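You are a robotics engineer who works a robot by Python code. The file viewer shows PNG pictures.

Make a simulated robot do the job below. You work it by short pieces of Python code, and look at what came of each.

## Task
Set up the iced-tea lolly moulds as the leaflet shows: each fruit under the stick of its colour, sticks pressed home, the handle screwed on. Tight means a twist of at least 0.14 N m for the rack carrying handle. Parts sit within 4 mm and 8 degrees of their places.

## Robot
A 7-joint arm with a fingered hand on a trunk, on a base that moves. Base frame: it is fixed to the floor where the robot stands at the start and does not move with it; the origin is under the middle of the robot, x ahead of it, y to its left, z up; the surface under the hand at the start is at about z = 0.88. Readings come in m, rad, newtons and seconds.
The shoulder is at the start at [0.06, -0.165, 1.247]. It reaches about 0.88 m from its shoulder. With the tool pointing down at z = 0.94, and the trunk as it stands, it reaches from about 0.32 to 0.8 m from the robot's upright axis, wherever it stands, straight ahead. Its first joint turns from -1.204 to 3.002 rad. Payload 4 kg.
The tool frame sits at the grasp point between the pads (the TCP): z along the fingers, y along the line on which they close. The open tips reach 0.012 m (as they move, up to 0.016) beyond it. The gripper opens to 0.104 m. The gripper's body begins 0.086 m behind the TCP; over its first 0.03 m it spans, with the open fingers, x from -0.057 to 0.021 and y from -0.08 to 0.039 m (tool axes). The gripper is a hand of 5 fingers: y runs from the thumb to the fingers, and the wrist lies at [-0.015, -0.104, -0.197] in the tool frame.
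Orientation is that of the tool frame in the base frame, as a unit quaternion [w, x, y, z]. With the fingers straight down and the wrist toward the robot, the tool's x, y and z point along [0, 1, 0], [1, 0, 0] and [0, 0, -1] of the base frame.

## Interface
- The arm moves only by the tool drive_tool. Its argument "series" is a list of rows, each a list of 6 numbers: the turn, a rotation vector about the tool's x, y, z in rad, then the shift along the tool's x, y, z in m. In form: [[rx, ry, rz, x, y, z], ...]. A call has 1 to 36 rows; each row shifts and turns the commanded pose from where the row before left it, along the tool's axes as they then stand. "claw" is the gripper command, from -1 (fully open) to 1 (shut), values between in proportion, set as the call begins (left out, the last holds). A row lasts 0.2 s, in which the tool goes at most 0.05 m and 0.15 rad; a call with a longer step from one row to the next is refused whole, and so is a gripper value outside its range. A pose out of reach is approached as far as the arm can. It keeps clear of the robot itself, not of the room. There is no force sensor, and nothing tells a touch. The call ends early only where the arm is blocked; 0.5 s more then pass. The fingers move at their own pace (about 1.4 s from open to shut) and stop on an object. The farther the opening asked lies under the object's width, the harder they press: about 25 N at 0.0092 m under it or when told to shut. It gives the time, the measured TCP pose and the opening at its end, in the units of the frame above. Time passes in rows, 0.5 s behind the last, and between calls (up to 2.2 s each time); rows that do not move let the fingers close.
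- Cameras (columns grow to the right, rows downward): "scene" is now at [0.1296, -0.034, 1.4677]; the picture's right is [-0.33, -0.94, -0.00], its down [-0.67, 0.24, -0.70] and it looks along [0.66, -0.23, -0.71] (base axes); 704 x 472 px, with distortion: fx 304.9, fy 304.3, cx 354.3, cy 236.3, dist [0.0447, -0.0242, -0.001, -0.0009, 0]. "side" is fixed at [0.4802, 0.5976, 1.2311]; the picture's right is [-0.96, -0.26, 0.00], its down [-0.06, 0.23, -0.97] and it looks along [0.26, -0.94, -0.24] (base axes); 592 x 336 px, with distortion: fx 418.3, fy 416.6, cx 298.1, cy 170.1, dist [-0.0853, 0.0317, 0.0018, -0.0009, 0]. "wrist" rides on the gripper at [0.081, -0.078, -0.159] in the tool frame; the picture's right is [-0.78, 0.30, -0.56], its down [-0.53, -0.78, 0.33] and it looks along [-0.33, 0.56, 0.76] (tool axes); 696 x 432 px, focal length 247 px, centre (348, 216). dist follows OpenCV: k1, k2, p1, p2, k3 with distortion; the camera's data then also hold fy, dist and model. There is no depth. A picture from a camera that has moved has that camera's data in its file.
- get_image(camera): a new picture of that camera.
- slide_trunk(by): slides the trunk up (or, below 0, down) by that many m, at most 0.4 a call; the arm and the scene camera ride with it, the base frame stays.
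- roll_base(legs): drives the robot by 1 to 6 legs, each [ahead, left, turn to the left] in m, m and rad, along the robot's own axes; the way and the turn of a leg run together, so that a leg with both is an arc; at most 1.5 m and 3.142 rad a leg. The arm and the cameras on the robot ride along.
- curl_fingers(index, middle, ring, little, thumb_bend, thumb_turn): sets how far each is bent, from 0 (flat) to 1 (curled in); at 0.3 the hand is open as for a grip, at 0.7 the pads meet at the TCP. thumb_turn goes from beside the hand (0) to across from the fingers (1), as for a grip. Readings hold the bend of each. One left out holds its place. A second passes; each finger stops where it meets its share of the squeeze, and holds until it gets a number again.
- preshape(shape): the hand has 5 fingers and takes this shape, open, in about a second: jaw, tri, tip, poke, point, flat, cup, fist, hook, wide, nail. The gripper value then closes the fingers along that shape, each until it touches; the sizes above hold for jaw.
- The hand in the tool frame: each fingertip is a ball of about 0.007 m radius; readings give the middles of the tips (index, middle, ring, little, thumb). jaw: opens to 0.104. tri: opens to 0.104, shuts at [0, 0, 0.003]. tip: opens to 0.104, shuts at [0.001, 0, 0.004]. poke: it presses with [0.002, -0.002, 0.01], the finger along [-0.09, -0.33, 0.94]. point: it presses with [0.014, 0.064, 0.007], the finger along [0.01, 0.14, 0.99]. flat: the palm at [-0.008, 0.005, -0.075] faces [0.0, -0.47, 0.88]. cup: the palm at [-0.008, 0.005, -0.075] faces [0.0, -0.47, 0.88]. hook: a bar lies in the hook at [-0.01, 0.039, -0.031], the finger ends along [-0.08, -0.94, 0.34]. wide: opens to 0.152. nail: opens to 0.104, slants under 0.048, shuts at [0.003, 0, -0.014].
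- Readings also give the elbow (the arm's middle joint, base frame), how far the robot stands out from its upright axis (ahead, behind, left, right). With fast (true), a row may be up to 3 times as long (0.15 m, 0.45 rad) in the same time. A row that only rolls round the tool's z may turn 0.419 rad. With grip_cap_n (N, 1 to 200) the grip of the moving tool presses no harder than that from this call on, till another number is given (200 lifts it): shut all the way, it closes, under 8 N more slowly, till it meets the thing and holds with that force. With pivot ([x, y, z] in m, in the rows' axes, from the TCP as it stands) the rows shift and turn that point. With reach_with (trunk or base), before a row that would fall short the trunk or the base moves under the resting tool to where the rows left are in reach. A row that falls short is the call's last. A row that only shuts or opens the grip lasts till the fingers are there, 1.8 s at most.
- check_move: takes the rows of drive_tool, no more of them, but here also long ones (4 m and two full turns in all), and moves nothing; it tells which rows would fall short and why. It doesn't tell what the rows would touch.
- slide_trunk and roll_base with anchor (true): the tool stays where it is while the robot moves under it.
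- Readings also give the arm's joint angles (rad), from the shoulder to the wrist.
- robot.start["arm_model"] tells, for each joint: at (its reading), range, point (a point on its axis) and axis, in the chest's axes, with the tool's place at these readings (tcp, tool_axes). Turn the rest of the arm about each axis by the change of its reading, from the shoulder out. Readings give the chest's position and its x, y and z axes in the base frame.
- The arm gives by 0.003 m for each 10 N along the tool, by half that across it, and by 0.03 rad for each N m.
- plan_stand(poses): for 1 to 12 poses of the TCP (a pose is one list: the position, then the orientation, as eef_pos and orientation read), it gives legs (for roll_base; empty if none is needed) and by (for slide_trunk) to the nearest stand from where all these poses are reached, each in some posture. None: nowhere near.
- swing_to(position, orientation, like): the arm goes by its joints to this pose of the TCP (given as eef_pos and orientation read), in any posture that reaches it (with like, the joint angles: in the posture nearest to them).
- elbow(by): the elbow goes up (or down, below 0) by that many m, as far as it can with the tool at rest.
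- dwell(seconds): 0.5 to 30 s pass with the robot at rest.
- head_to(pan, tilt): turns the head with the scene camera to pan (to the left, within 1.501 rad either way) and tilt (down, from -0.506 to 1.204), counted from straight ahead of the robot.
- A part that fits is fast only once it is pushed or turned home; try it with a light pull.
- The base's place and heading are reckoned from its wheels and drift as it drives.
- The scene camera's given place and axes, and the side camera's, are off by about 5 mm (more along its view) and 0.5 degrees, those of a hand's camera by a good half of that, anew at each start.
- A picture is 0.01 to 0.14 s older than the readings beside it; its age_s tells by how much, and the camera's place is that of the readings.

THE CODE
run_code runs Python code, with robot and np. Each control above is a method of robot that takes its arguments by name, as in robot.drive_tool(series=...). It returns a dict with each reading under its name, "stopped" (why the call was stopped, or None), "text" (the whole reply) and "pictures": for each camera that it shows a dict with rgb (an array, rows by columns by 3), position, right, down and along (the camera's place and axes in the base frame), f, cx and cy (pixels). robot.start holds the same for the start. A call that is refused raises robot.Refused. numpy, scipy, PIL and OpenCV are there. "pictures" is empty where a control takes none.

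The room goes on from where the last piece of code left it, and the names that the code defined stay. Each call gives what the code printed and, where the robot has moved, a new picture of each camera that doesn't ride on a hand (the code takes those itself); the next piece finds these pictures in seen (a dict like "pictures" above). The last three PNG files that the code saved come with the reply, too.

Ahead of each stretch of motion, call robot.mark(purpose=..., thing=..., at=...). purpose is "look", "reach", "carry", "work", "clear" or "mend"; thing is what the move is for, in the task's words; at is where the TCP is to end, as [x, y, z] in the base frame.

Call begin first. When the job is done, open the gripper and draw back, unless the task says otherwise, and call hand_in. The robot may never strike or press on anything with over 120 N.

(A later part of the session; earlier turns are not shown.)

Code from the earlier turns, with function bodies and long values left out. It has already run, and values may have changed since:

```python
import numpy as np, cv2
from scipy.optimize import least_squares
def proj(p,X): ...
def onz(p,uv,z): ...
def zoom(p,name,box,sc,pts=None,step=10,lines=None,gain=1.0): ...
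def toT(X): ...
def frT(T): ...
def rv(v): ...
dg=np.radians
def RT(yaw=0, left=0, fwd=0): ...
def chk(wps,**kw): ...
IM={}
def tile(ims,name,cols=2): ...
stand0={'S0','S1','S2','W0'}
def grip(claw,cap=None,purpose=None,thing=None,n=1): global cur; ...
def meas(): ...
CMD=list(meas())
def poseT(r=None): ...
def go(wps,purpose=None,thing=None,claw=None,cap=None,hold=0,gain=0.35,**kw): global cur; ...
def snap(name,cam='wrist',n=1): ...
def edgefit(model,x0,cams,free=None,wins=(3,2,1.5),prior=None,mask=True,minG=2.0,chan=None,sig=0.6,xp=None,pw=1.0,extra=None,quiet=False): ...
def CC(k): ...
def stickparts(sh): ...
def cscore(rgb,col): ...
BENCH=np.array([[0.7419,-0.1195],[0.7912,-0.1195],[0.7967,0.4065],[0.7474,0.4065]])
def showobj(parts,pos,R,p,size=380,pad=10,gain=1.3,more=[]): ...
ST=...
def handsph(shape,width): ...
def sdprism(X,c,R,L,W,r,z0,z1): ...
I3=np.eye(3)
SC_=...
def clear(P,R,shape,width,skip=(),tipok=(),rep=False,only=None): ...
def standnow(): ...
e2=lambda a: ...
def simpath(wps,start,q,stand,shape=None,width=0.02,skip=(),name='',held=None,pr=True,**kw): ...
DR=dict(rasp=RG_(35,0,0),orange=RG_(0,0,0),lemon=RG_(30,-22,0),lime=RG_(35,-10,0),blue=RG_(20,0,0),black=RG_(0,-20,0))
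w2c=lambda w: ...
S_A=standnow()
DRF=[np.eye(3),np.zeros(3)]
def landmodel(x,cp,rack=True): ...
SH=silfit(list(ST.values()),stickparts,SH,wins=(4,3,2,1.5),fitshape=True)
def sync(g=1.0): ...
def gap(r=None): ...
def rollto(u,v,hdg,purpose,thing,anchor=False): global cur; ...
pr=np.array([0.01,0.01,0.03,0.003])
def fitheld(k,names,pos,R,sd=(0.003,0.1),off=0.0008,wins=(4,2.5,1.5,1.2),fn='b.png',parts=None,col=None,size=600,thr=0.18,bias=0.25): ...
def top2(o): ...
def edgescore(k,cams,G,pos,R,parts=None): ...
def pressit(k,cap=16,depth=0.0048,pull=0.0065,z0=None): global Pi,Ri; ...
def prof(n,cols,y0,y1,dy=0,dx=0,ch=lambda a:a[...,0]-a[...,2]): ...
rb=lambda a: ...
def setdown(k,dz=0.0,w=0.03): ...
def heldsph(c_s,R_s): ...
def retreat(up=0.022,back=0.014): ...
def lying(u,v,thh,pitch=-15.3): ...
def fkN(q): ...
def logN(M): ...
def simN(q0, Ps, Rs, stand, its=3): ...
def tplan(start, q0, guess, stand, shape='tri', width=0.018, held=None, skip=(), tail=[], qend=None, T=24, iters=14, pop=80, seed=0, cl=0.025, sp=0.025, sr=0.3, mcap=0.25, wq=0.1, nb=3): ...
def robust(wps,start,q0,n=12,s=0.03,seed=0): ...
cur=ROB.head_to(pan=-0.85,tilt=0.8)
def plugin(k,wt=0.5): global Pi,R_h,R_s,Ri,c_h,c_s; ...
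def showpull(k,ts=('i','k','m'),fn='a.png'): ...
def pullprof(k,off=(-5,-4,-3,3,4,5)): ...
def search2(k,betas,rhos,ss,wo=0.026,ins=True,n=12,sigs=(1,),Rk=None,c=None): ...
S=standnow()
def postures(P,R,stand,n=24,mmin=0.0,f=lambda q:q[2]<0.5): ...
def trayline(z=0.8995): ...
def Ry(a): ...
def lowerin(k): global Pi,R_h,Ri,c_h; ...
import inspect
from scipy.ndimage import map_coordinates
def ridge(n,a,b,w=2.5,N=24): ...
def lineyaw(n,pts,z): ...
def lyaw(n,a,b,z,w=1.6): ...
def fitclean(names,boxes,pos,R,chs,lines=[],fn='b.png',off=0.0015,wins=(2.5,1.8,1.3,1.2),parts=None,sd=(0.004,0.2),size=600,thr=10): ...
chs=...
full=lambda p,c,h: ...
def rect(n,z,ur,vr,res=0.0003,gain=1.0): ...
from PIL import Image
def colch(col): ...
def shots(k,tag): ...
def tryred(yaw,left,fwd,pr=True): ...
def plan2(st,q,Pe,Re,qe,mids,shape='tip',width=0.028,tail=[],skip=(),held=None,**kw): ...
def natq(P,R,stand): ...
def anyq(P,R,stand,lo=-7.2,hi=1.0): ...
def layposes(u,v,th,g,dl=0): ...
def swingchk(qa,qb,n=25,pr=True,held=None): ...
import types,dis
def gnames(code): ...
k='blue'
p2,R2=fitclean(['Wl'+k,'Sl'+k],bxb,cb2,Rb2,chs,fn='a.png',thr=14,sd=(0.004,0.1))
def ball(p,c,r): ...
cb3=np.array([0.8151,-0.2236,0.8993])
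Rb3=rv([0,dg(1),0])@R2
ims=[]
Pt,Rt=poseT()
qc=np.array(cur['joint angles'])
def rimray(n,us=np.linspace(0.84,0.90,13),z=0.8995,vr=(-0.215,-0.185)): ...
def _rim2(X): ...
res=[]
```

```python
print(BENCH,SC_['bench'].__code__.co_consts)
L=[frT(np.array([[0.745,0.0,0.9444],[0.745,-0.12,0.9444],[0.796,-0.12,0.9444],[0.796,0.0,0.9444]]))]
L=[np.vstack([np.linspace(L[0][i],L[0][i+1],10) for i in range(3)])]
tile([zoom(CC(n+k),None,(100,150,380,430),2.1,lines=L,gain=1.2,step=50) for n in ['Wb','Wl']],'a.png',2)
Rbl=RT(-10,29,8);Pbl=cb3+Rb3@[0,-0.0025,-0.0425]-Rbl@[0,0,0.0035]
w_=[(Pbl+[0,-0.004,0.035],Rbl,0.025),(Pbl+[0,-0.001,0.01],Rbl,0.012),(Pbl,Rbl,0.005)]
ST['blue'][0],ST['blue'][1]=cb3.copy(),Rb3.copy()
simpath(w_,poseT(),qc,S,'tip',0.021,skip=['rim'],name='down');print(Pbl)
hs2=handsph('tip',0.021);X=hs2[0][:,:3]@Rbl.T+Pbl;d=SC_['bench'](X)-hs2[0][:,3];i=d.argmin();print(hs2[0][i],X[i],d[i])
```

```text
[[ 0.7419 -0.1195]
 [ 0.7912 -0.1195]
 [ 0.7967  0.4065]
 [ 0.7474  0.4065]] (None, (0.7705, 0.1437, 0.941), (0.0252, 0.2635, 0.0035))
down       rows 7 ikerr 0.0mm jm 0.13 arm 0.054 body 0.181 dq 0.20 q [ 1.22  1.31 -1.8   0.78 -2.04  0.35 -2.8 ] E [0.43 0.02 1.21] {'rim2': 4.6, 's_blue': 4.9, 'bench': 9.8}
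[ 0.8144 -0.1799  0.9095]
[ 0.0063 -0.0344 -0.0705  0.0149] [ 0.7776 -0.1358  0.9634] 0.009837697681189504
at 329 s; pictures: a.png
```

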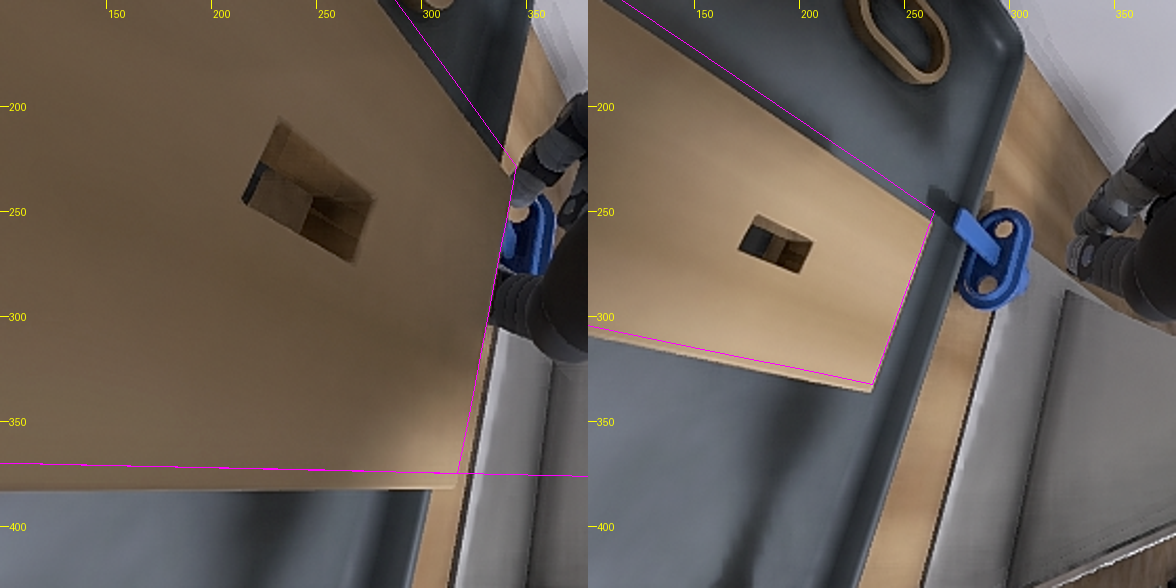

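```python
chk(w_)
go(w_,'mend','blue stick',claw=w2c(0.021))
snap('Wb2'+k,n=2);snap('Sa'+k,'scene',4)
Pt,Rt=IM['Wb2'+k]['pose'];tips=np.array(cur['fingertips'])[[0,4]]@Rt.T+Pt;print(((tips-cb3)@Rb3*1e3).round(1),Pt,CMD[0])
tile([showobj(stickparts(SH),cb3,Rb3,CC(n+k),size=600,pad=15) for n in ['Wb2','Sa']],'a.png')
```

```text
every row is in reach
fingertips at the last pose, as now bent (base frame): [[0.665, -0.508, 0.906], [0.661, -0.488, 0.954], [0.652, -0.494, 0.97], [0.646, -0.498, 0.98], [0.653, -0.504, 0.906]]
t 333.7 P [ 0.813  -0.1802  0.9098] w 0.0224 stop None q [1.225, 1.337, -1.77, 0.843, -2.126, 0.382, -2.744] elb [0.417 0.016 1.212]
  err mm [-1.9 -0.6  0. ] deg [-0.1   0.24 -0.12] rows 7  eef-cam [0.9 0.5 0.5]
[[ 15.1   0.1 -39.8]
 [-19.2  -3.6 -44.7]] [ 0.8131 -0.1803  0.9095] [ 0.8137 -0.1801  0.9095]
at 334 s; pictures: scene, side, a.png
```

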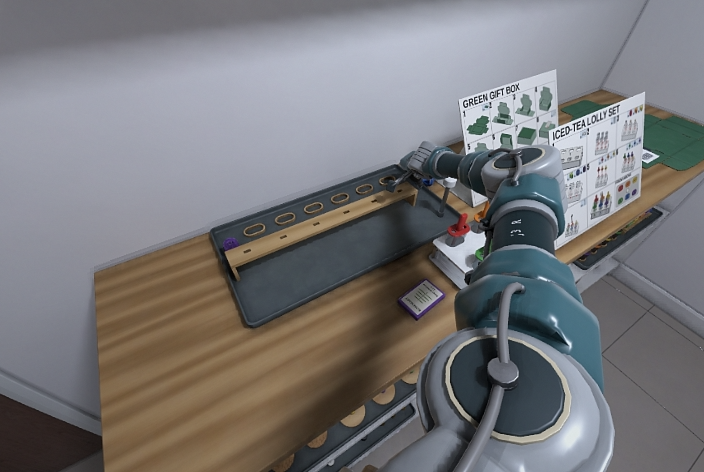

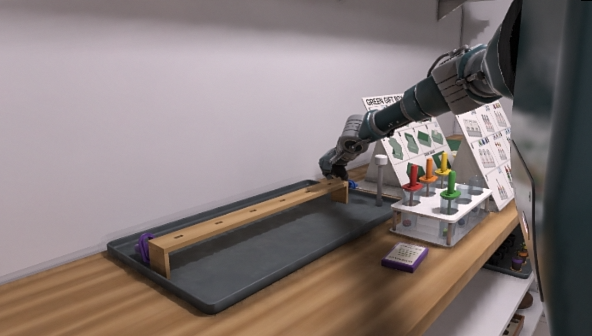

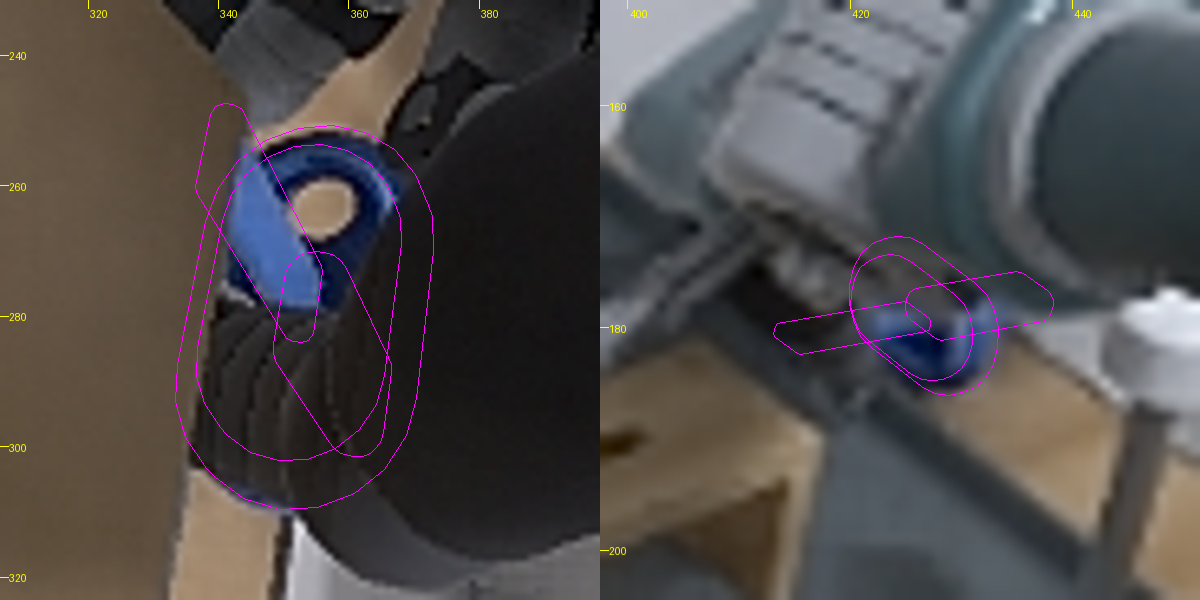

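```python
P0,R0_=poseT();P1=P0+[0.0011,0.0,-0.0012]
go([(P1,R0_,0.004)],'mend','blue stick',claw=1,cap=11,hold=3,gain=0);print(gap(),np.round(cur['fingertips'],4)[[0,4]])
snap('Wg'+k,n=2)
Pt,Rt=IM['Wg'+k]['pose'];c_s,R_s=Rt.T@(cb3-Pt),Rt.T@Rb3;tips=np.array(cur['fingertips'])[[0,4]]@Rt.T+Pt;print(((tips-cb3)@Rb3*1e3).round(1),Pt)
tile([showobj(stickparts(SH),cb3,Rb3,CC(n+k),size=600,pad=15) for n in ['Wb2','Wg']],'a.png')
```

```text
t 335.0 P [ 0.8138 -0.1801  0.9085] w 0.0093 stop None q [1.225, 1.335, -1.77, 0.841, -2.126, 0.382, -2.744] elb [0.42  0.014 1.211]
  err mm [-1.3  0.3  0. ] deg [-0.09  0.17 -0.06] rows 4  eef-cam [ 0.5 -0.5  0.3]
-0.0039 [[ 0.0014  0.0046  0.0021]
 [ 0.0002 -0.0058  0.0014]]
[[  4.5  -3.  -43.7]
 [ -6.   -3.  -44.3]] [ 0.8142 -0.18    0.9083]
at 335 s; pictures: scene, side, a.png
```

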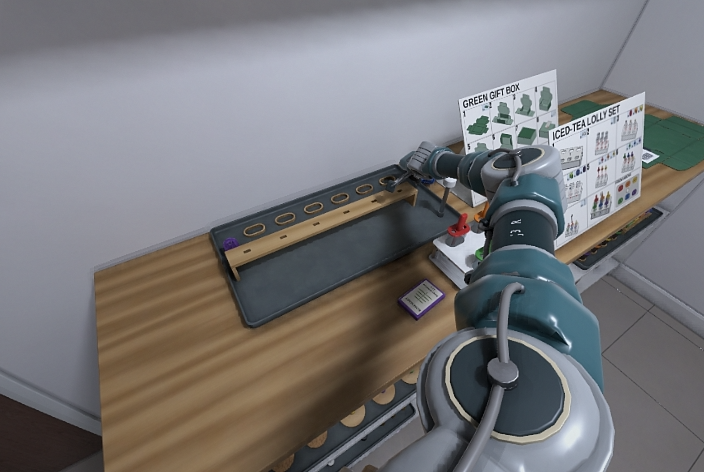

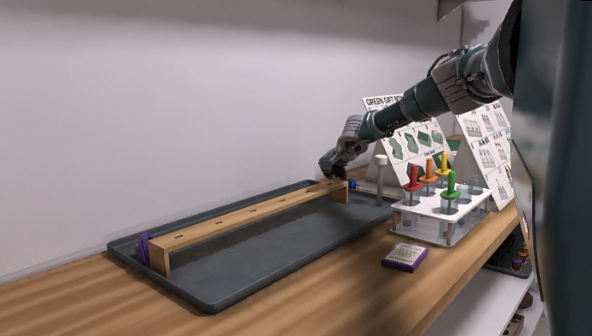

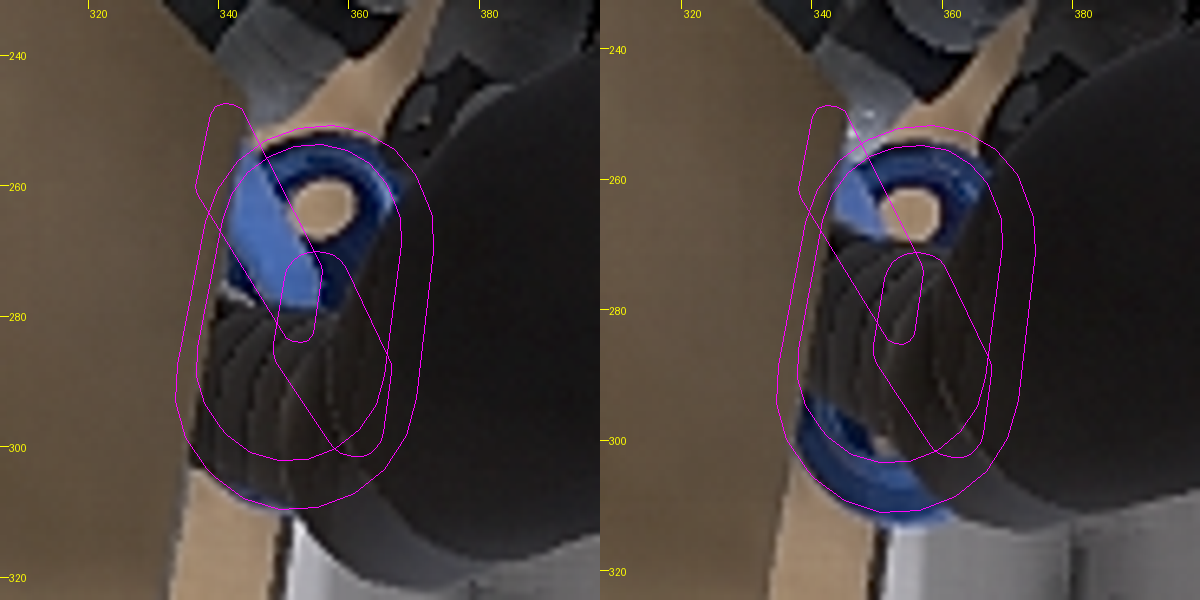

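```python
print(cur['text'])
snap('Wg2'+k,n=6)
ims=[]
for n,tp_ in (('Wb2',None),('Wg2',np.array(cur['fingertips'])[[0,4]])):
    Pt,Rt=IM[n+k]['pose'];p=CC(n+k);L=[ball(p,Pt+Rt@np.array(t_),0.007) for t_ in tp_] if tp_ is not None else []
    ims.append(zoom(p,None,(320,215,390,320),8,lines=L,gain=2.2,step=10))
tile(ims,'a.png',2)
snap('Sg'+k,'scene',8);snap('Dg'+k,'side',8)
tile([zoom(IM['Sg'+k],None,(400,155,445,200),13,gain=1.8),zoom(IM['Dg'+k],None,(320,160,365,205),13,gain=1.8)],'b.png',2)
```

```text
time_s: 335.0
eef_pos: [0.6619, -0.5056, 0.9085]
orientation: [0.174, 0.848, 0.463, -0.193]
width: 0.0093
shape: tip
bend: [0.71, 0.95, 0.97, 0.98, 0.66, 1.0]
fingertips: [[0.0014, 0.0046, 0.0021], [-0.0087, -0.0035, -0.0503], [-0.0256, -0.0068, -0.0583], [-0.0358, -0.0096, -0.0641], [0.0002, -0.0058, 0.0014]]
joint angles: [1.225, 1.335, -1.77, 0.841, -2.126, 0.382, -2.744]
elbow: [0.3859, -0.1639, 1.2111]
joints allow a turn about the tool's z of: [0.0, 0.0]
trunk travel left (down, up): [-0.743, 0.167]
robot x, y, heading: [0.3019, 0.3415, -0.133]
stands out: [0.524, 0.24, 0.24, 0.824]
chest position: [0.3037, 0.337, 1.2492]
chest axes: [[0.9908, -0.1356, -0.0017], [0.1356, 0.9907, 0.005], [0.001, -0.0052, 1.0]]
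head pan, tilt: [-0.852, 0.798]
at 335 s; pictures: a.png, b.png
```

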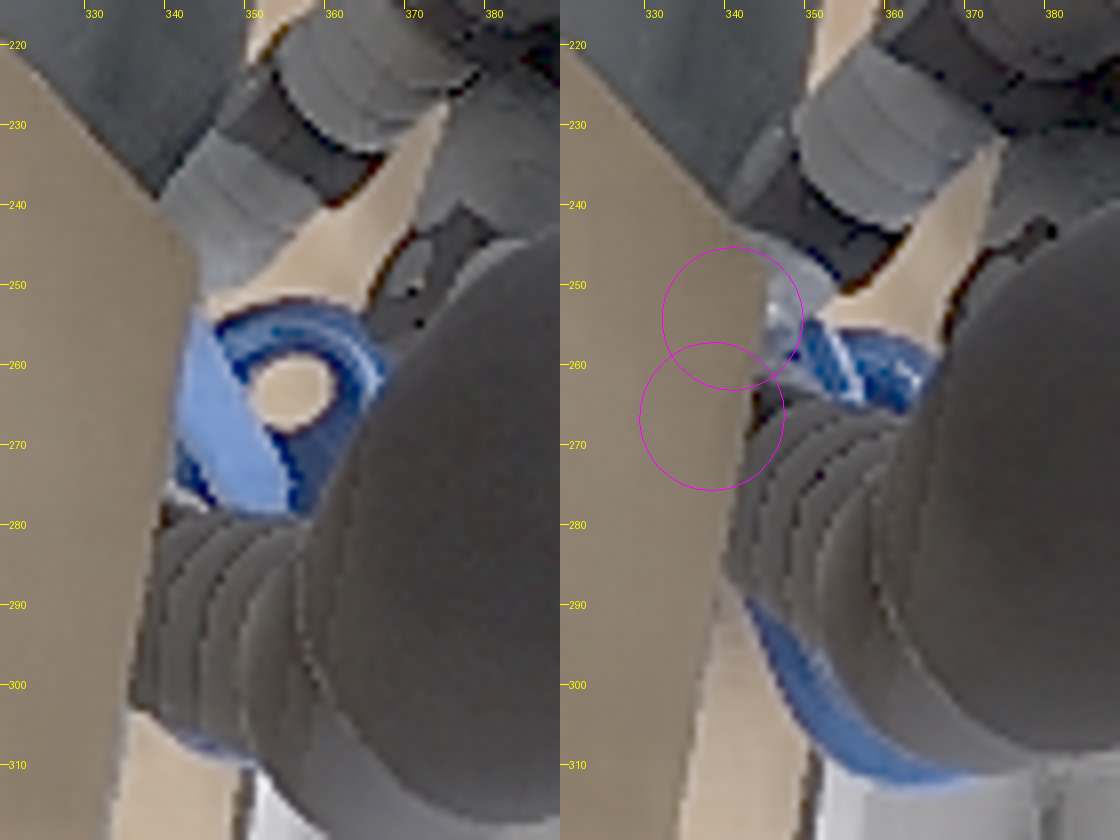

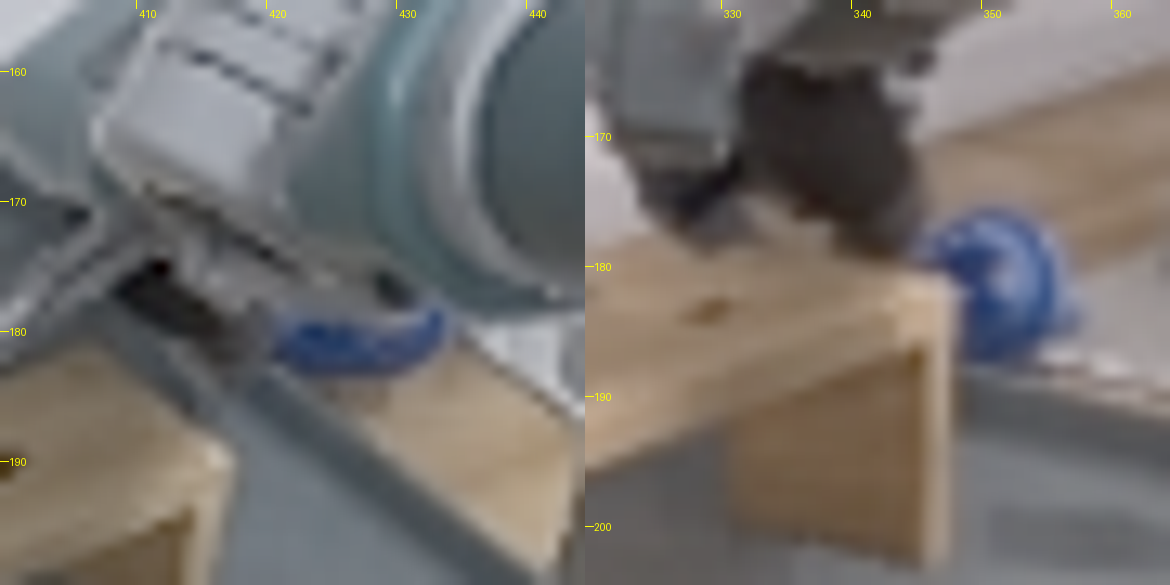

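```python
ns=['Wg2'+k,'Dg'+k,'Sg'+k];Pt,Rt=IM[ns[0]]['pose']
for n in ns: IM[n]['pose']=(Pt,Rt)
cams=[CC(n) for n in ns];GG=[cscore(p['rgb'],ST[k][2]) for p in cams];res=[]
for ro in range(-90,91,10):
  for pit in (-20,-12,-6,0,6):
    for yw in (-12,-6,0,6):
      for dy in (0.002,0.006):
        h_=np.r_[e2(-89+yw)*np.cos(dg(pit)),np.sin(dg(pit))];x_=np.r_[e2(1+yw),0];R_=np.array([x_,np.cross(h_,x_),h_]).T@rv([0,0,dg(ro)])
        pin=Pt+Rt@np.array([0,0,0.002])+[0,0,dy];c_3=pin+h_*0.043
        res.append((edgescore(k,cams,GG,c_3,R_),ro,pit,yw,dy,c_3,R_))
res.sort(key=lambda t:-t[0])
for r in res[:6]: print(round(r[0],1),r[1:5],r[5].round(4))
p2,R2=fitheld(k,ns,res[0][5],res[0][6],fn='a.png',sd=(0.003,0.15));print(p2,R2.round(2))
V_=np.vstack(stickparts(SH))@R2.T+p2;print('lowest',V_[V_[:,2].argmin()])
tips=np.array(cur['fingertips'])[[0,4]]@Rt.T+Pt;print(((tips-p2)@R2*1e3).round(1))
```

```text
21.5 (-20, -12, -6, 0.006) [ 0.8106 -0.2229  0.9037]
20.5 (-30, -12, -6, 0.006) [ 0.8106 -0.2229  0.9037]
19.0 (-30, -12, 0, 0.006) [ 0.815  -0.223   0.9037]
19.0 (-40, -12, 0, 0.006) [ 0.815  -0.223   0.9037]
18.8 (-20, -6, -6, 0.002) [ 0.8105 -0.2236  0.9041]
18.8 (-40, -12, -6, 0.006) [ 0.8106 -0.2229  0.9037]
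n [11, 18, 15] med 0.17 d [1.3 0.1 1.8] [0.6 7.7 0.6] offs [-0.   0.  -0.  -0.1 -0.1 -0.2] sd [1.4 2.3 1.3 1.6 4.4 3. ]
[ 0.8119 -0.2227  0.9055] [[ 0.89  0.45 -0.1 ]
 [ 0.   -0.23 -0.97]
 [-0.46  0.86 -0.21]]
lowest [ 0.8237 -0.2243  0.8832]
[[  6.1  -5.8 -42.2]
 [ -3.2 -10.6 -41.5]]
at 335 s; pictures: a.png
```

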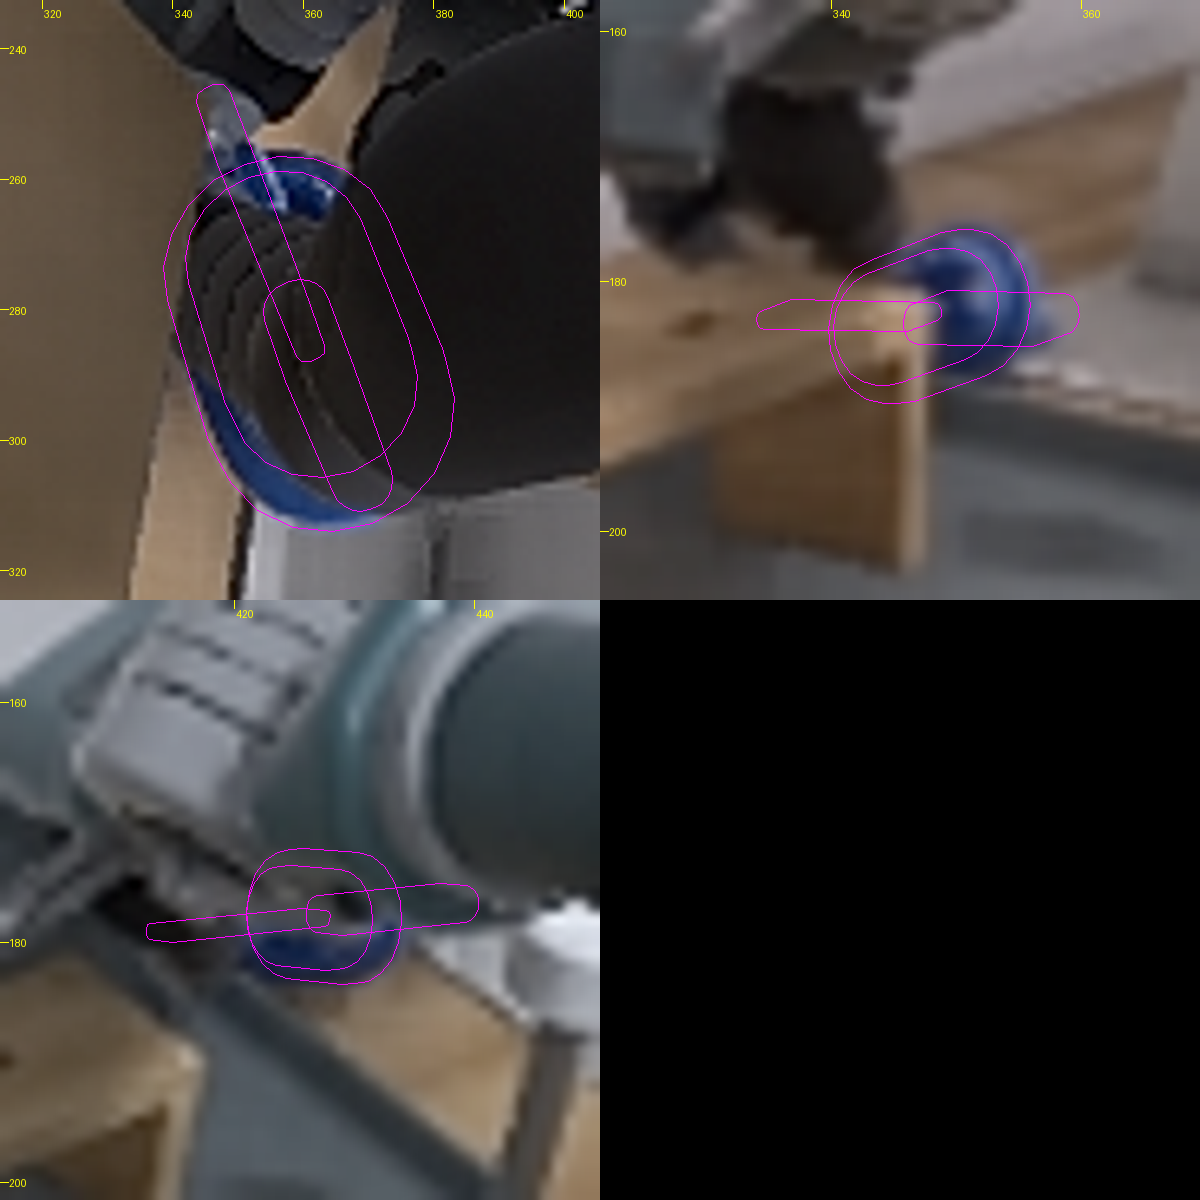

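```python
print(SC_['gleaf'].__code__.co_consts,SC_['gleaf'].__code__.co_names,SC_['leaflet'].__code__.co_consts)
def tent(u0,ua,u1,za,v_): 
    c=np.array([[u0,v_,0.8825],[ua,v_,za],[u1,v_,0.8825],[u0,v_,0.8825]]);return frT(np.vstack([np.linspace(c[i],c[i+1],12) for i in range(3)]))
L=[tent(0.648,0.75,0.845,1.09,-0.259)]
tile([zoom(CC('Wl'+k),None,(250,200,520,432),2.4,lines=L,gain=1.5,step=50),zoom(CC('Db'),None,(335,80,455,210),4.3,lines=L,gain=1.1,step=20),zoom(CC('Sb'),None,(420,80,540,215),4.3,lines=L,gain=1.1,step=20),zoom(CC('Wi2green'),None,(280,60,480,260),3,lines=L,gain=1.1,step=50)],'a.png',2)
```

```text
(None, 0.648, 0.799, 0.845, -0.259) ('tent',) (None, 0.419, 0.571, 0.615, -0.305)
at 335 s; pictures: a.png
```

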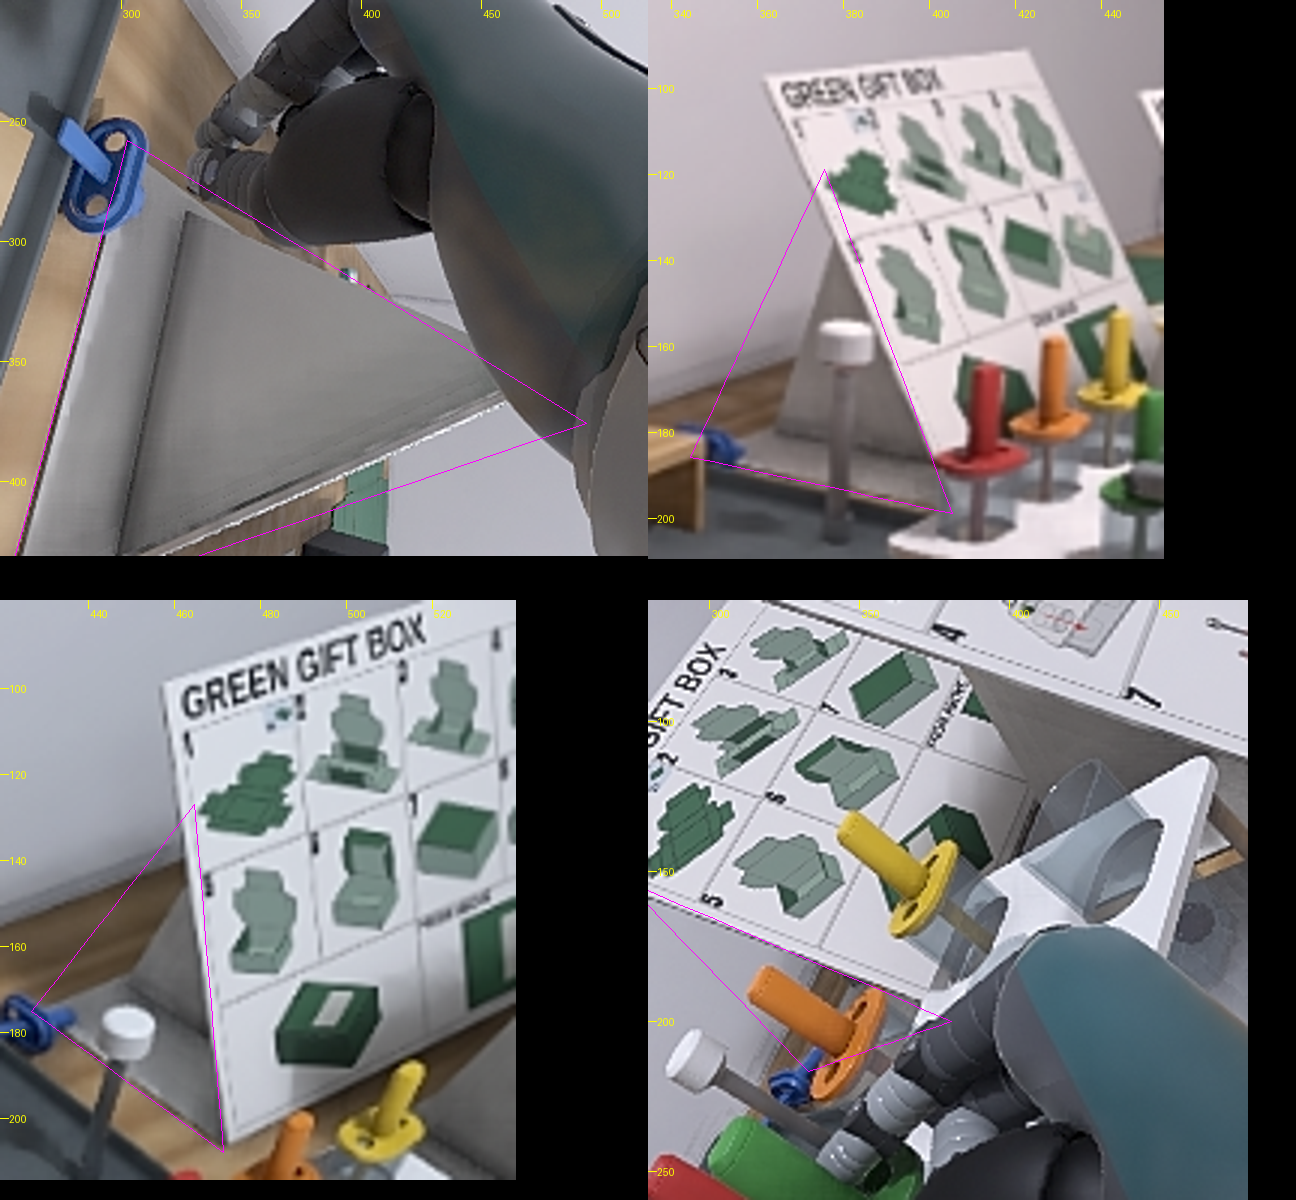

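```python
for n,uv in (('Wl'+k,(327.5,288)),('Wl'+k,(300,428)),('Db',(363.5,180)),('Sb',(446,168.5)),('Sb',(422,174)),('Wl'+k,(258,428))):
    print(n,uv,toT(np.ravel(onz(CC(n),np.array(uv,float),0.886))).round(3))
def tri2(obs):
    A=np.zeros((3,3));b=np.zeros(3)
    for n,uv in obs:
        p=CC(n);c=p['position'];d=np.ravel(onz(p,np.array(uv,float),1.0 if c[2]>1.15 else 0.9))-c;d/=np.linalg.norm(d);M=I3-np.outer(d,d);A+=M;b+=M@c
    return toT(np.linalg.solve(A,b))
def rayv(n,uv,v_):
    p=CC(n);c=toT(p['position']);f=lambda x:proj(p,frT(np.array([x[0],v_,x[1]])))[0]-uv
    return least_squares(f,[0.7,1.0]).x.round(3)
print('board top',rayv('Db',np.array([361.3,97]),-0.259),rayv('Sb',np.array([457.3,99]),-0.259),'foot',rayv('Sb',np.array([471,206]),-0.259))
```

```text
Wlblue (327.5, 288) [ 0.829 -0.34   0.886]
Wlblue (300, 428) [ 0.661 -0.343  0.886]
Db (363.5, 180) [ 0.829 -0.341  0.886]
Sb (446, 168.5) [ 0.837 -0.336  0.886]
Sb (422, 174) [ 0.855 -0.246  0.886]
Wlblue (258, 428) [ 0.672 -0.256  0.886]
board top [0.797 1.147] [0.797 1.146] foot [0.652 0.887]
at 335 s; pictures: none, as the robot has not moved
```

```python
def tent(X,u0,ua,u1,v0,za=1.147):
    a=np.array([u0+0.001,0.884]);b=np.array([ua-0.001,za]);Y=X[...,[0,2]]-a;t=np.clip(Y@(b-a)/((b-a)@(b-a)),0,1);d2=np.linalg.norm(Y-t[...,None]*(b-a),axis=-1)-0.002
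    comb=lambda d,dv:np.hypot(d.clip(0),dv.clip(0))+np.maximum(d,dv).clip(None,0)
    dv=X[...,1]-v0;board=comb(d2,dv)
    base=comb(np.maximum(np.maximum(u0-X[...,0],X[...,0]-u1-0.004),X[...,2]-0.886),dv)
    n1=np.array([-(za-0.884),ua-u0]);n1=n1/np.linalg.norm(n1);ap=a+(b-a)*0.72;e_=np.array([u1-0.012,0.884])-ap;n2=np.array([-e_[1],e_[0]])/np.linalg.norm(e_)
    strut=comb(np.maximum(Y@n1,(X[...,[0,2]]-ap)@n2),dv+0.078)
    return np.minimum(np.minimum(board,base),strut)
print(SC_['gleaf'](np.array([[0.815,-0.27,0.95],[0.72,-0.25,1.0],[0.8,-0.33,0.9]])),SC_['leaflet'](np.array([[0.46,-0.28,1.0]])))
res=[];Pt,Rt=poseT();qc=np.array(cur['joint angles']);Hv=Pt+[0,-0.02,0.06]
hs2=handsph('tip',0.027)
for dv in (-0.1,-0.15,-0.2):
  St=np.array(S)+[0,dv,0,0]
  s1,qh,o=simpath([(Hv,Rt)],(Pt,Rt),qc,S,pr=False);s1,qh,o=simpath([(Hv-[0,dv,0],Rt,0.01)],s1,qh,S,pr=False);print(dv,qh.round(2),o[:,8].min().round(2))
  for s_ in (0.028,0.034):
    for yaw in (-6,0):
      for left in (15,20,25):
        for fwd in (-6,-2,2):
            R=RT(yaw,left,fwd);P=cb3+Rb3@[0,0,s_]-R@[0,0,0.0035];o=clear(P,R,hs2,0,skip=['s_blue','counter','floor'],tipok=('gleaf',))
            X=(hs2[0][:,:3]@R.T+P-cb3)@Rb3;own=(sdprism(X,np.zeros(3),I3,.055,.033,.0165,0,.0045)-hs2[0][:,3]).min();y_=Rb3.T@R[:,1]
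            s4,q4,oo=simpath([(P+[0,0,0.04],R),(P,R,0.012)],(Hv,Rt),qh,St,pr=False)
            if oo[:,8].min()>0.15 and oo[:,7].max()<1e-3: res.append((min(min(o.values()),own+0.005,oo[:,9].min())-0.02*np.hypot(y_[1],y_[2]*0.5),dv,s_,(yaw,left,fwd),'own %.1f'%(own*1e3),top2(o),'jm %.2f arm %.3f'%(oo[:,8].min(),oo[:,9].min()),y_.round(2),q4.round(2)))
for dv in (-0.1,-0.15,-0.2):
    for r in [r for r in sorted(res,key=lambda t:-t[0]) if r[1]==dv][:4]: print(round(r[0],4),*r[1:])
```

```text
[0.064  0.0094 0.007 ] [0.0325]
-0.1 [ 1.44  1.43 -1.8   1.21 -2.37  0.68 -2.55] 0.02
-0.15 [ 1.45  1.42 -1.79  1.35 -2.46  0.8  -2.42] 0.02
-0.2 [ 1.46  1.39 -1.79  1.46 -2.52  0.92 -2.32] 0.02
0.0082 -0.15 0.034 (-6, 25, 2) own 5.2 gleaf 9.4 handle 9.8 jm 0.22 arm 0.033 [1.   0.04 0.09] [ 1.32  1.31 -1.86  0.98 -2.08  0.5  -2.7 ]
0.005 -0.15 0.028 (-6, 25, 2) own 1.2 handle 9.9 gleaf 13.5 jm 0.25 arm 0.034 [1.   0.04 0.09] [ 1.33  1.32 -1.86  1.   -2.11  0.52 -2.67]
0.0041 -0.15 0.028 (-6, 25, -2) own 0.5 gleaf 11.6 handle 21.8 jm 0.17 arm 0.041 [ 0.99 -0.02  0.14] [ 1.34  1.28 -1.85  0.94 -2.    0.59 -2.78]
0.0097 -0.2 0.034 (0, 25, 2) own 6.1 handle 9.9 gleaf 10.7 jm 0.28 arm 0.035 [ 1.    0.01 -0.01] [ 1.34  1.35 -1.86  1.15 -2.22  0.53 -2.62]
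0.0085 -0.2 0.028 (0, 20, 2) own 3.7 gleaf 11.7 handle 19.6 jm 0.20 arm 0.044 [ 1.    0.01 -0.01] [ 1.35  1.36 -1.85  1.13 -2.05  0.49 -2.74]
0.0084 -0.2 0.034 (-6, 20, 2) own 6.9 gleaf 9.6 handle 18.5 jm 0.33 arm 0.041 [0.99 0.04 0.1 ] [ 1.34  1.33 -1.85  1.12 -2.12  0.56 -2.59]
0.0082 -0.2 0.034 (-6, 25, 2) own 5.2 gleaf 9.4 handle 9.8 jm 0.42 arm 0.034 [1.   0.04 0.09] [ 1.34  1.32 -1.85  1.15 -2.28  0.62 -2.49]
at 335 s; pictures: none, as the robot has not moved
```

```python
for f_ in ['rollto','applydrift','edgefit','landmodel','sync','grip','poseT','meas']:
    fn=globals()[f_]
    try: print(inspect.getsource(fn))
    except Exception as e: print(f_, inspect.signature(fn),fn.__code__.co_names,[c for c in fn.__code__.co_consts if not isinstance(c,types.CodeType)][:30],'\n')
print(S_A,stand0,DR,DRF,pr if 'pr' in globals() else None)
Rh_=RT(-15,30,9);Hv=np.array([0.812,-0.178,0.972])
s1,qh,o=simpath([(Pt+[0,0,0.02],Rt,0.01),(Hv,Rh_)],(Pt,Rt),qc,S,'tip',0.027,skip=['rim','s_blue'],name='lift')
s1,qh,o=simpath([(Hv+[0,0.2,0],Rh_,0.01)],s1,qh,S,name='anchor')
```

```text
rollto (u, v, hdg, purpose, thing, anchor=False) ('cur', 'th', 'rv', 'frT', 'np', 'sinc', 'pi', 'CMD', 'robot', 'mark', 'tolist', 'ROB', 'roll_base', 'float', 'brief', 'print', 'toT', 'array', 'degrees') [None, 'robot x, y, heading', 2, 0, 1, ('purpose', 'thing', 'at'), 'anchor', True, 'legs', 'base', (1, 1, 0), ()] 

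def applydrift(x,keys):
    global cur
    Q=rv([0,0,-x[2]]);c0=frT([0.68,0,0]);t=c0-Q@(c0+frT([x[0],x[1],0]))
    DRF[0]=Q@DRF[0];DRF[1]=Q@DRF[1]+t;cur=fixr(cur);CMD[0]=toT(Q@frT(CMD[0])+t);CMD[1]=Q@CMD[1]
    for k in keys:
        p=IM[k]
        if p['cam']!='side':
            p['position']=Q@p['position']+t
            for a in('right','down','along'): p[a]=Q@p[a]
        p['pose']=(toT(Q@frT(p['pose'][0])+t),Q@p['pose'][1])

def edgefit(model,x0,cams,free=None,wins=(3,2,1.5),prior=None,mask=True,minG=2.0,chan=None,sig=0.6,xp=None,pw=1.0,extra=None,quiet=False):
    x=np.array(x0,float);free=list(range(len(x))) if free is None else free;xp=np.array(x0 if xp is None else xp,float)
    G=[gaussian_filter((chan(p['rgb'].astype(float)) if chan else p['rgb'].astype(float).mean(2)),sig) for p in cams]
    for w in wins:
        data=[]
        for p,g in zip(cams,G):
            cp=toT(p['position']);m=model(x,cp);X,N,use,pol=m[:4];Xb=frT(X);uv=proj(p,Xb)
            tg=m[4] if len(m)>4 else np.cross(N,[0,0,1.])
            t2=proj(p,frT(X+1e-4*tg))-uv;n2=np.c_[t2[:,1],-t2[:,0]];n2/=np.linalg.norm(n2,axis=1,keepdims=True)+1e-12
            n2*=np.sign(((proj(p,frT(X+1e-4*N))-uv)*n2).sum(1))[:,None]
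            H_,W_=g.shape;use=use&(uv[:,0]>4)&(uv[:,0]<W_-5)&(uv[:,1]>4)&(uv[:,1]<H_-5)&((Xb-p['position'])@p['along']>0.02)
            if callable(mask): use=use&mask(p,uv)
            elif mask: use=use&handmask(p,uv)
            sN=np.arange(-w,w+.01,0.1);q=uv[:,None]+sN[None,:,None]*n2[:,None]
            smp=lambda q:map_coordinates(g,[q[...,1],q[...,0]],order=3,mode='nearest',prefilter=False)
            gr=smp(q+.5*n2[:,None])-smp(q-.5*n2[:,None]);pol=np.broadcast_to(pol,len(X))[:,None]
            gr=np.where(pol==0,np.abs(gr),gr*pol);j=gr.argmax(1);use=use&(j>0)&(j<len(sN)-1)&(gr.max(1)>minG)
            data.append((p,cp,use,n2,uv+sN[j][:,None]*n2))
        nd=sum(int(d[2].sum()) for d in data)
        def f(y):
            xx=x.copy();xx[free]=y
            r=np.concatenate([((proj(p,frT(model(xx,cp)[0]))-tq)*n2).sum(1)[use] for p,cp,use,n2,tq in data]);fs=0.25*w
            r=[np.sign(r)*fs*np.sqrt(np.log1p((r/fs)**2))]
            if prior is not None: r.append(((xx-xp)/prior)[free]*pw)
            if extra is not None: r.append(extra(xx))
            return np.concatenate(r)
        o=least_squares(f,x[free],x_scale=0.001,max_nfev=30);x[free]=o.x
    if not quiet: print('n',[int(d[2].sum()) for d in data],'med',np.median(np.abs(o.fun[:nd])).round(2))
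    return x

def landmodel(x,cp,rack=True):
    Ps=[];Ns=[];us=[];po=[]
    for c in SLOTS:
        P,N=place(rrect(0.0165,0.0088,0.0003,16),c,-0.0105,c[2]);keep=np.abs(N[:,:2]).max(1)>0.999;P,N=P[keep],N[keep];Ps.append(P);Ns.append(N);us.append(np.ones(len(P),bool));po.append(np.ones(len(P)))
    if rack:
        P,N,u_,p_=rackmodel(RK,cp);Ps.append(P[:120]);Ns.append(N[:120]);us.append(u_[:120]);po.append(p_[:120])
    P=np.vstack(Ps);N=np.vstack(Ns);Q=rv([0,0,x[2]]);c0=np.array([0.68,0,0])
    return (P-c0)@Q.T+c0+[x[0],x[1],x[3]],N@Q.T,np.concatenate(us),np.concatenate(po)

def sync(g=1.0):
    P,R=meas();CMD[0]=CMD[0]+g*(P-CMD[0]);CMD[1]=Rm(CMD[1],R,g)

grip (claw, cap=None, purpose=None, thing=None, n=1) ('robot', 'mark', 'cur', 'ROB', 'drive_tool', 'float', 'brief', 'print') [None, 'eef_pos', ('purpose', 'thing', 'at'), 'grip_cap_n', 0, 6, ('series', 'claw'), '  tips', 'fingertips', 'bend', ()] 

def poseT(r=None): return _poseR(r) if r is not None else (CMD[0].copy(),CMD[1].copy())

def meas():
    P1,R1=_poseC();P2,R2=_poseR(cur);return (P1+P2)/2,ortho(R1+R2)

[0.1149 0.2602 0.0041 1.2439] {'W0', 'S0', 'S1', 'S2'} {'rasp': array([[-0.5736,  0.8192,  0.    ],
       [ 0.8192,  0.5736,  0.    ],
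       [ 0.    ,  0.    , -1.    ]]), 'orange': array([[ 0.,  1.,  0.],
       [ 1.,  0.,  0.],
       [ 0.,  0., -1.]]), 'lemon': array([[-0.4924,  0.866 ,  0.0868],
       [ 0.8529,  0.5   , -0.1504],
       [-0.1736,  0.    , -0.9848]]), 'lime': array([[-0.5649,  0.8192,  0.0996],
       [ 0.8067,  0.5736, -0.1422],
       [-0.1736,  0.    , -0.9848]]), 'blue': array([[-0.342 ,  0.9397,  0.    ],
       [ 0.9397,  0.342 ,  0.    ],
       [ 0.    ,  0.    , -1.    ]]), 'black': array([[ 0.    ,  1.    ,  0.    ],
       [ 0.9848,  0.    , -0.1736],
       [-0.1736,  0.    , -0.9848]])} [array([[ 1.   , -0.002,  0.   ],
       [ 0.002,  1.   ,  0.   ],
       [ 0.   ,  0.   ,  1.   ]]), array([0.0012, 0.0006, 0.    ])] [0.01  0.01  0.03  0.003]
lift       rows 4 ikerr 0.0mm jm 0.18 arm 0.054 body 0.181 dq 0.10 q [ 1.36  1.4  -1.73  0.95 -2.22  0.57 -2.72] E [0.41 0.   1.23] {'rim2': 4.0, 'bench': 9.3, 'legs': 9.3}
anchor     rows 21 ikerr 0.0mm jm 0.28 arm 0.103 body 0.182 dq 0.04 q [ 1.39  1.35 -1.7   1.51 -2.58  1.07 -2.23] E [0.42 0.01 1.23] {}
at 335 s; pictures: none, as the robot has not moved
```

```python
grip(w2c(0.027),purpose='mend',thing='blue stick')
P0,R0_=poseT()
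go([(P0+[0,0,0.02],R0_,0.012),(Hv,Rh_)],'mend','blue stick')
snap('Wc'+k,n=2)
S_C=np.array(S).copy()
rollto(S_C[0]-0.005,S_C[1]-0.2,S_C[2],'mend','blue stick',anchor=True)
S=standnow();print(S,meas(),CMD[0])
sync(1.0)
snap('Wd'+k,n=2);snap('Sd'+k,'scene',5);snap('Dd'+k,'side',5)
tile([showobj(stickparts(SH),cb3,Rb3,CC(n+k),size=600,pad=20) for n in ['Wc','Wd','Sd','Dd']],'a.png')
```

```text
t 336.3 P [ 0.8137 -0.1801  0.9085] w 0.0253 stop None q [1.225, 1.335, -1.77, 0.841, -2.126, 0.382, -2.744] elb [0.42  0.014 1.211]
  tips [[0.0004, 0.0208, 0.0033], [-0.0087, -0.0032, -0.0475], [-0.0247, -0.0064, -0.056], [-0.0355, -0.0085, -0.0628], [0.0, -0.0204, 0.0031]] [0.59, 0.93, 0.95, 0.96, 0.6, 1.0]
t 337.7 P [ 0.8114 -0.178   0.9722] w 0.0253 stop None q [1.353, 1.424, -1.696, 1.002, -2.264, 0.597, -2.698] elb [0.397 0.001 1.232]
  err mm [-0.2  1.  -0.4] deg [0.25 0.06 0.22] rows 4  eef-cam [-0.8 -2.1  1.3]
t 342.5 P [ 0.8124 -0.1772  0.9724] w 0.0253 stop None q [1.407, 1.344, -1.707, 1.524, -2.585, 1.093, -2.222] elb [ 0.42  -0.189  1.232]
base [ 0.1265  0.2336 -0.    ] 17.07966132476005
[0.1293 0.2297 0.2981 1.2495] (array([ 0.8118, -0.1771,  0.9723]), array([[ 0.2215,  0.9748,  0.0253],
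       [ 0.8391, -0.1774, -0.5142],
       [-0.4968,  0.1352, -0.8573]])) [ 0.8119 -0.1776  0.9718]
at 342 s; pictures: scene, side, a.png
```

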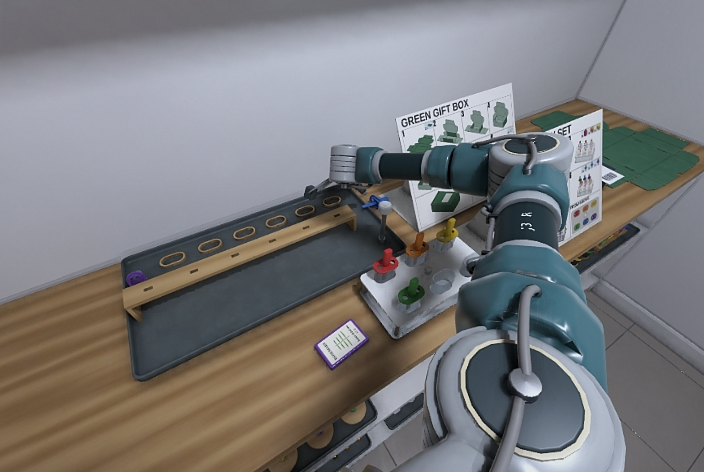

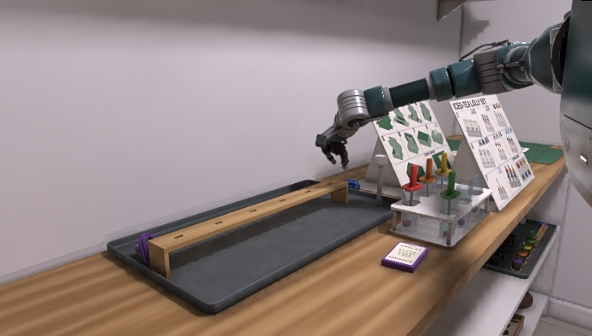

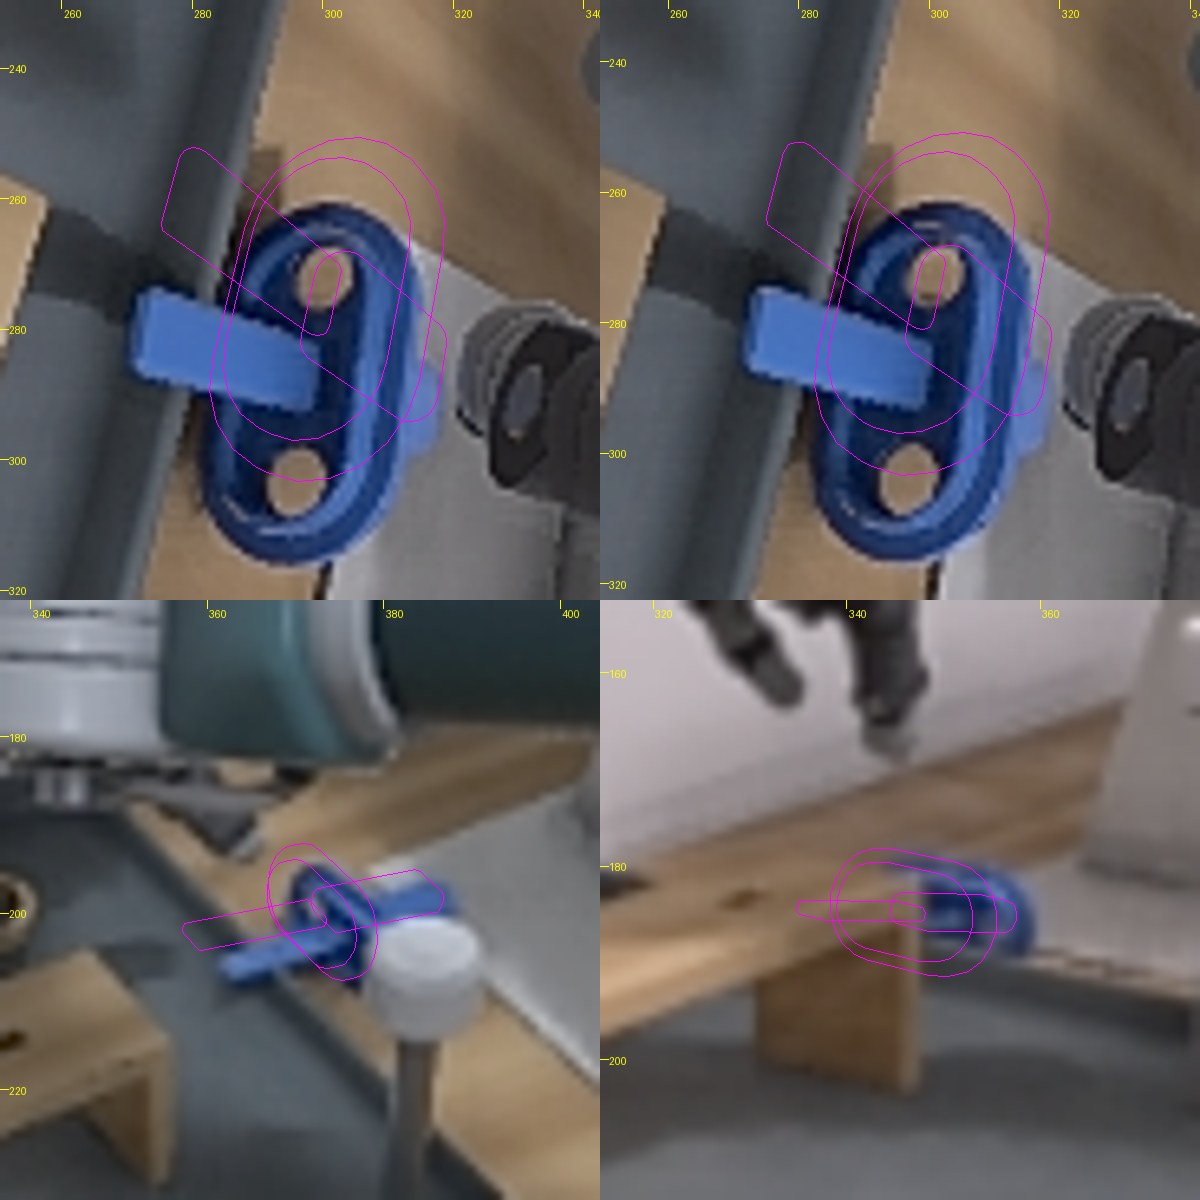

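```python
x=edgefit(landmodel,[0,0,0,0],[CC('Wd'+k),CC('Sd'+k)],free=[0,1,2],prior=pr);print(x*[1e3,1e3,57,1e3])
x1=edgefit(landmodel,[0,0,0,0],[CC('Sd'+k)],free=[0,1,2],prior=pr);print(x1*[1e3,1e3,57,1e3])
x2=edgefit(landmodel,[0,0,0,0],[CC('Sb')],free=[0,1,2],prior=pr);print(x2*[1e3,1e3,57,1e3])
bxb=[[(262,255,322,322,'blue')],[(262,255,322,322,'blue')],[(355,188,392,212,'blue')],[(344,174,364,190,'blue')]]
nn=['Wc'+k,'Wd'+k,'Sd'+k,'Dd'+k]
p2,R2=cb3+[-0.012,0.001,0],rv([0,0,dg(10)])@Rb3
for it in range(2): p2,R2=fitclean(nn,bxb,p2,R2,chs,fn='a.png',thr=14,sd=(np.array([0.006,0.006,0.0005]),0.15),wins=(4,2.5,1.5,1.2))
print(p2,R2.round(3))
```

```text
n [12, 103] med 0.17
[ 0.2901 -1.316  -0.204   0.    ]
n [102] med 0.11
[ 0.2398 -1.2862 -0.2034  0.    ]
n [123] med 0.18
[ 0.3447  0.3638 -0.1729  0.    ]
n [127, 135, 98, 38] med 0.18 offs [-0.  -0.   0.   0.   0.3  0.  -0.6  0.2] bias [-0.24 -0.15 -0.16 -0.11] sd [0.1 0.4 0.3 0.1 0.3 0.1]
n [117, 138, 97, 40] med 0.18 offs [-0.  -0.   0.   0.   0.4  0.1 -0.5  0.4] bias [-0.25 -0.22 -0.17 -0.12] sd [0.1 0.4 0.3 0.1 0.3 0.1]
[ 0.8019 -0.2232  0.9005] [[ 0.993  0.023  0.119]
 [ 0.121 -0.208 -0.971]
 [ 0.003  0.978 -0.209]]
at 342 s; pictures: a.png
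```

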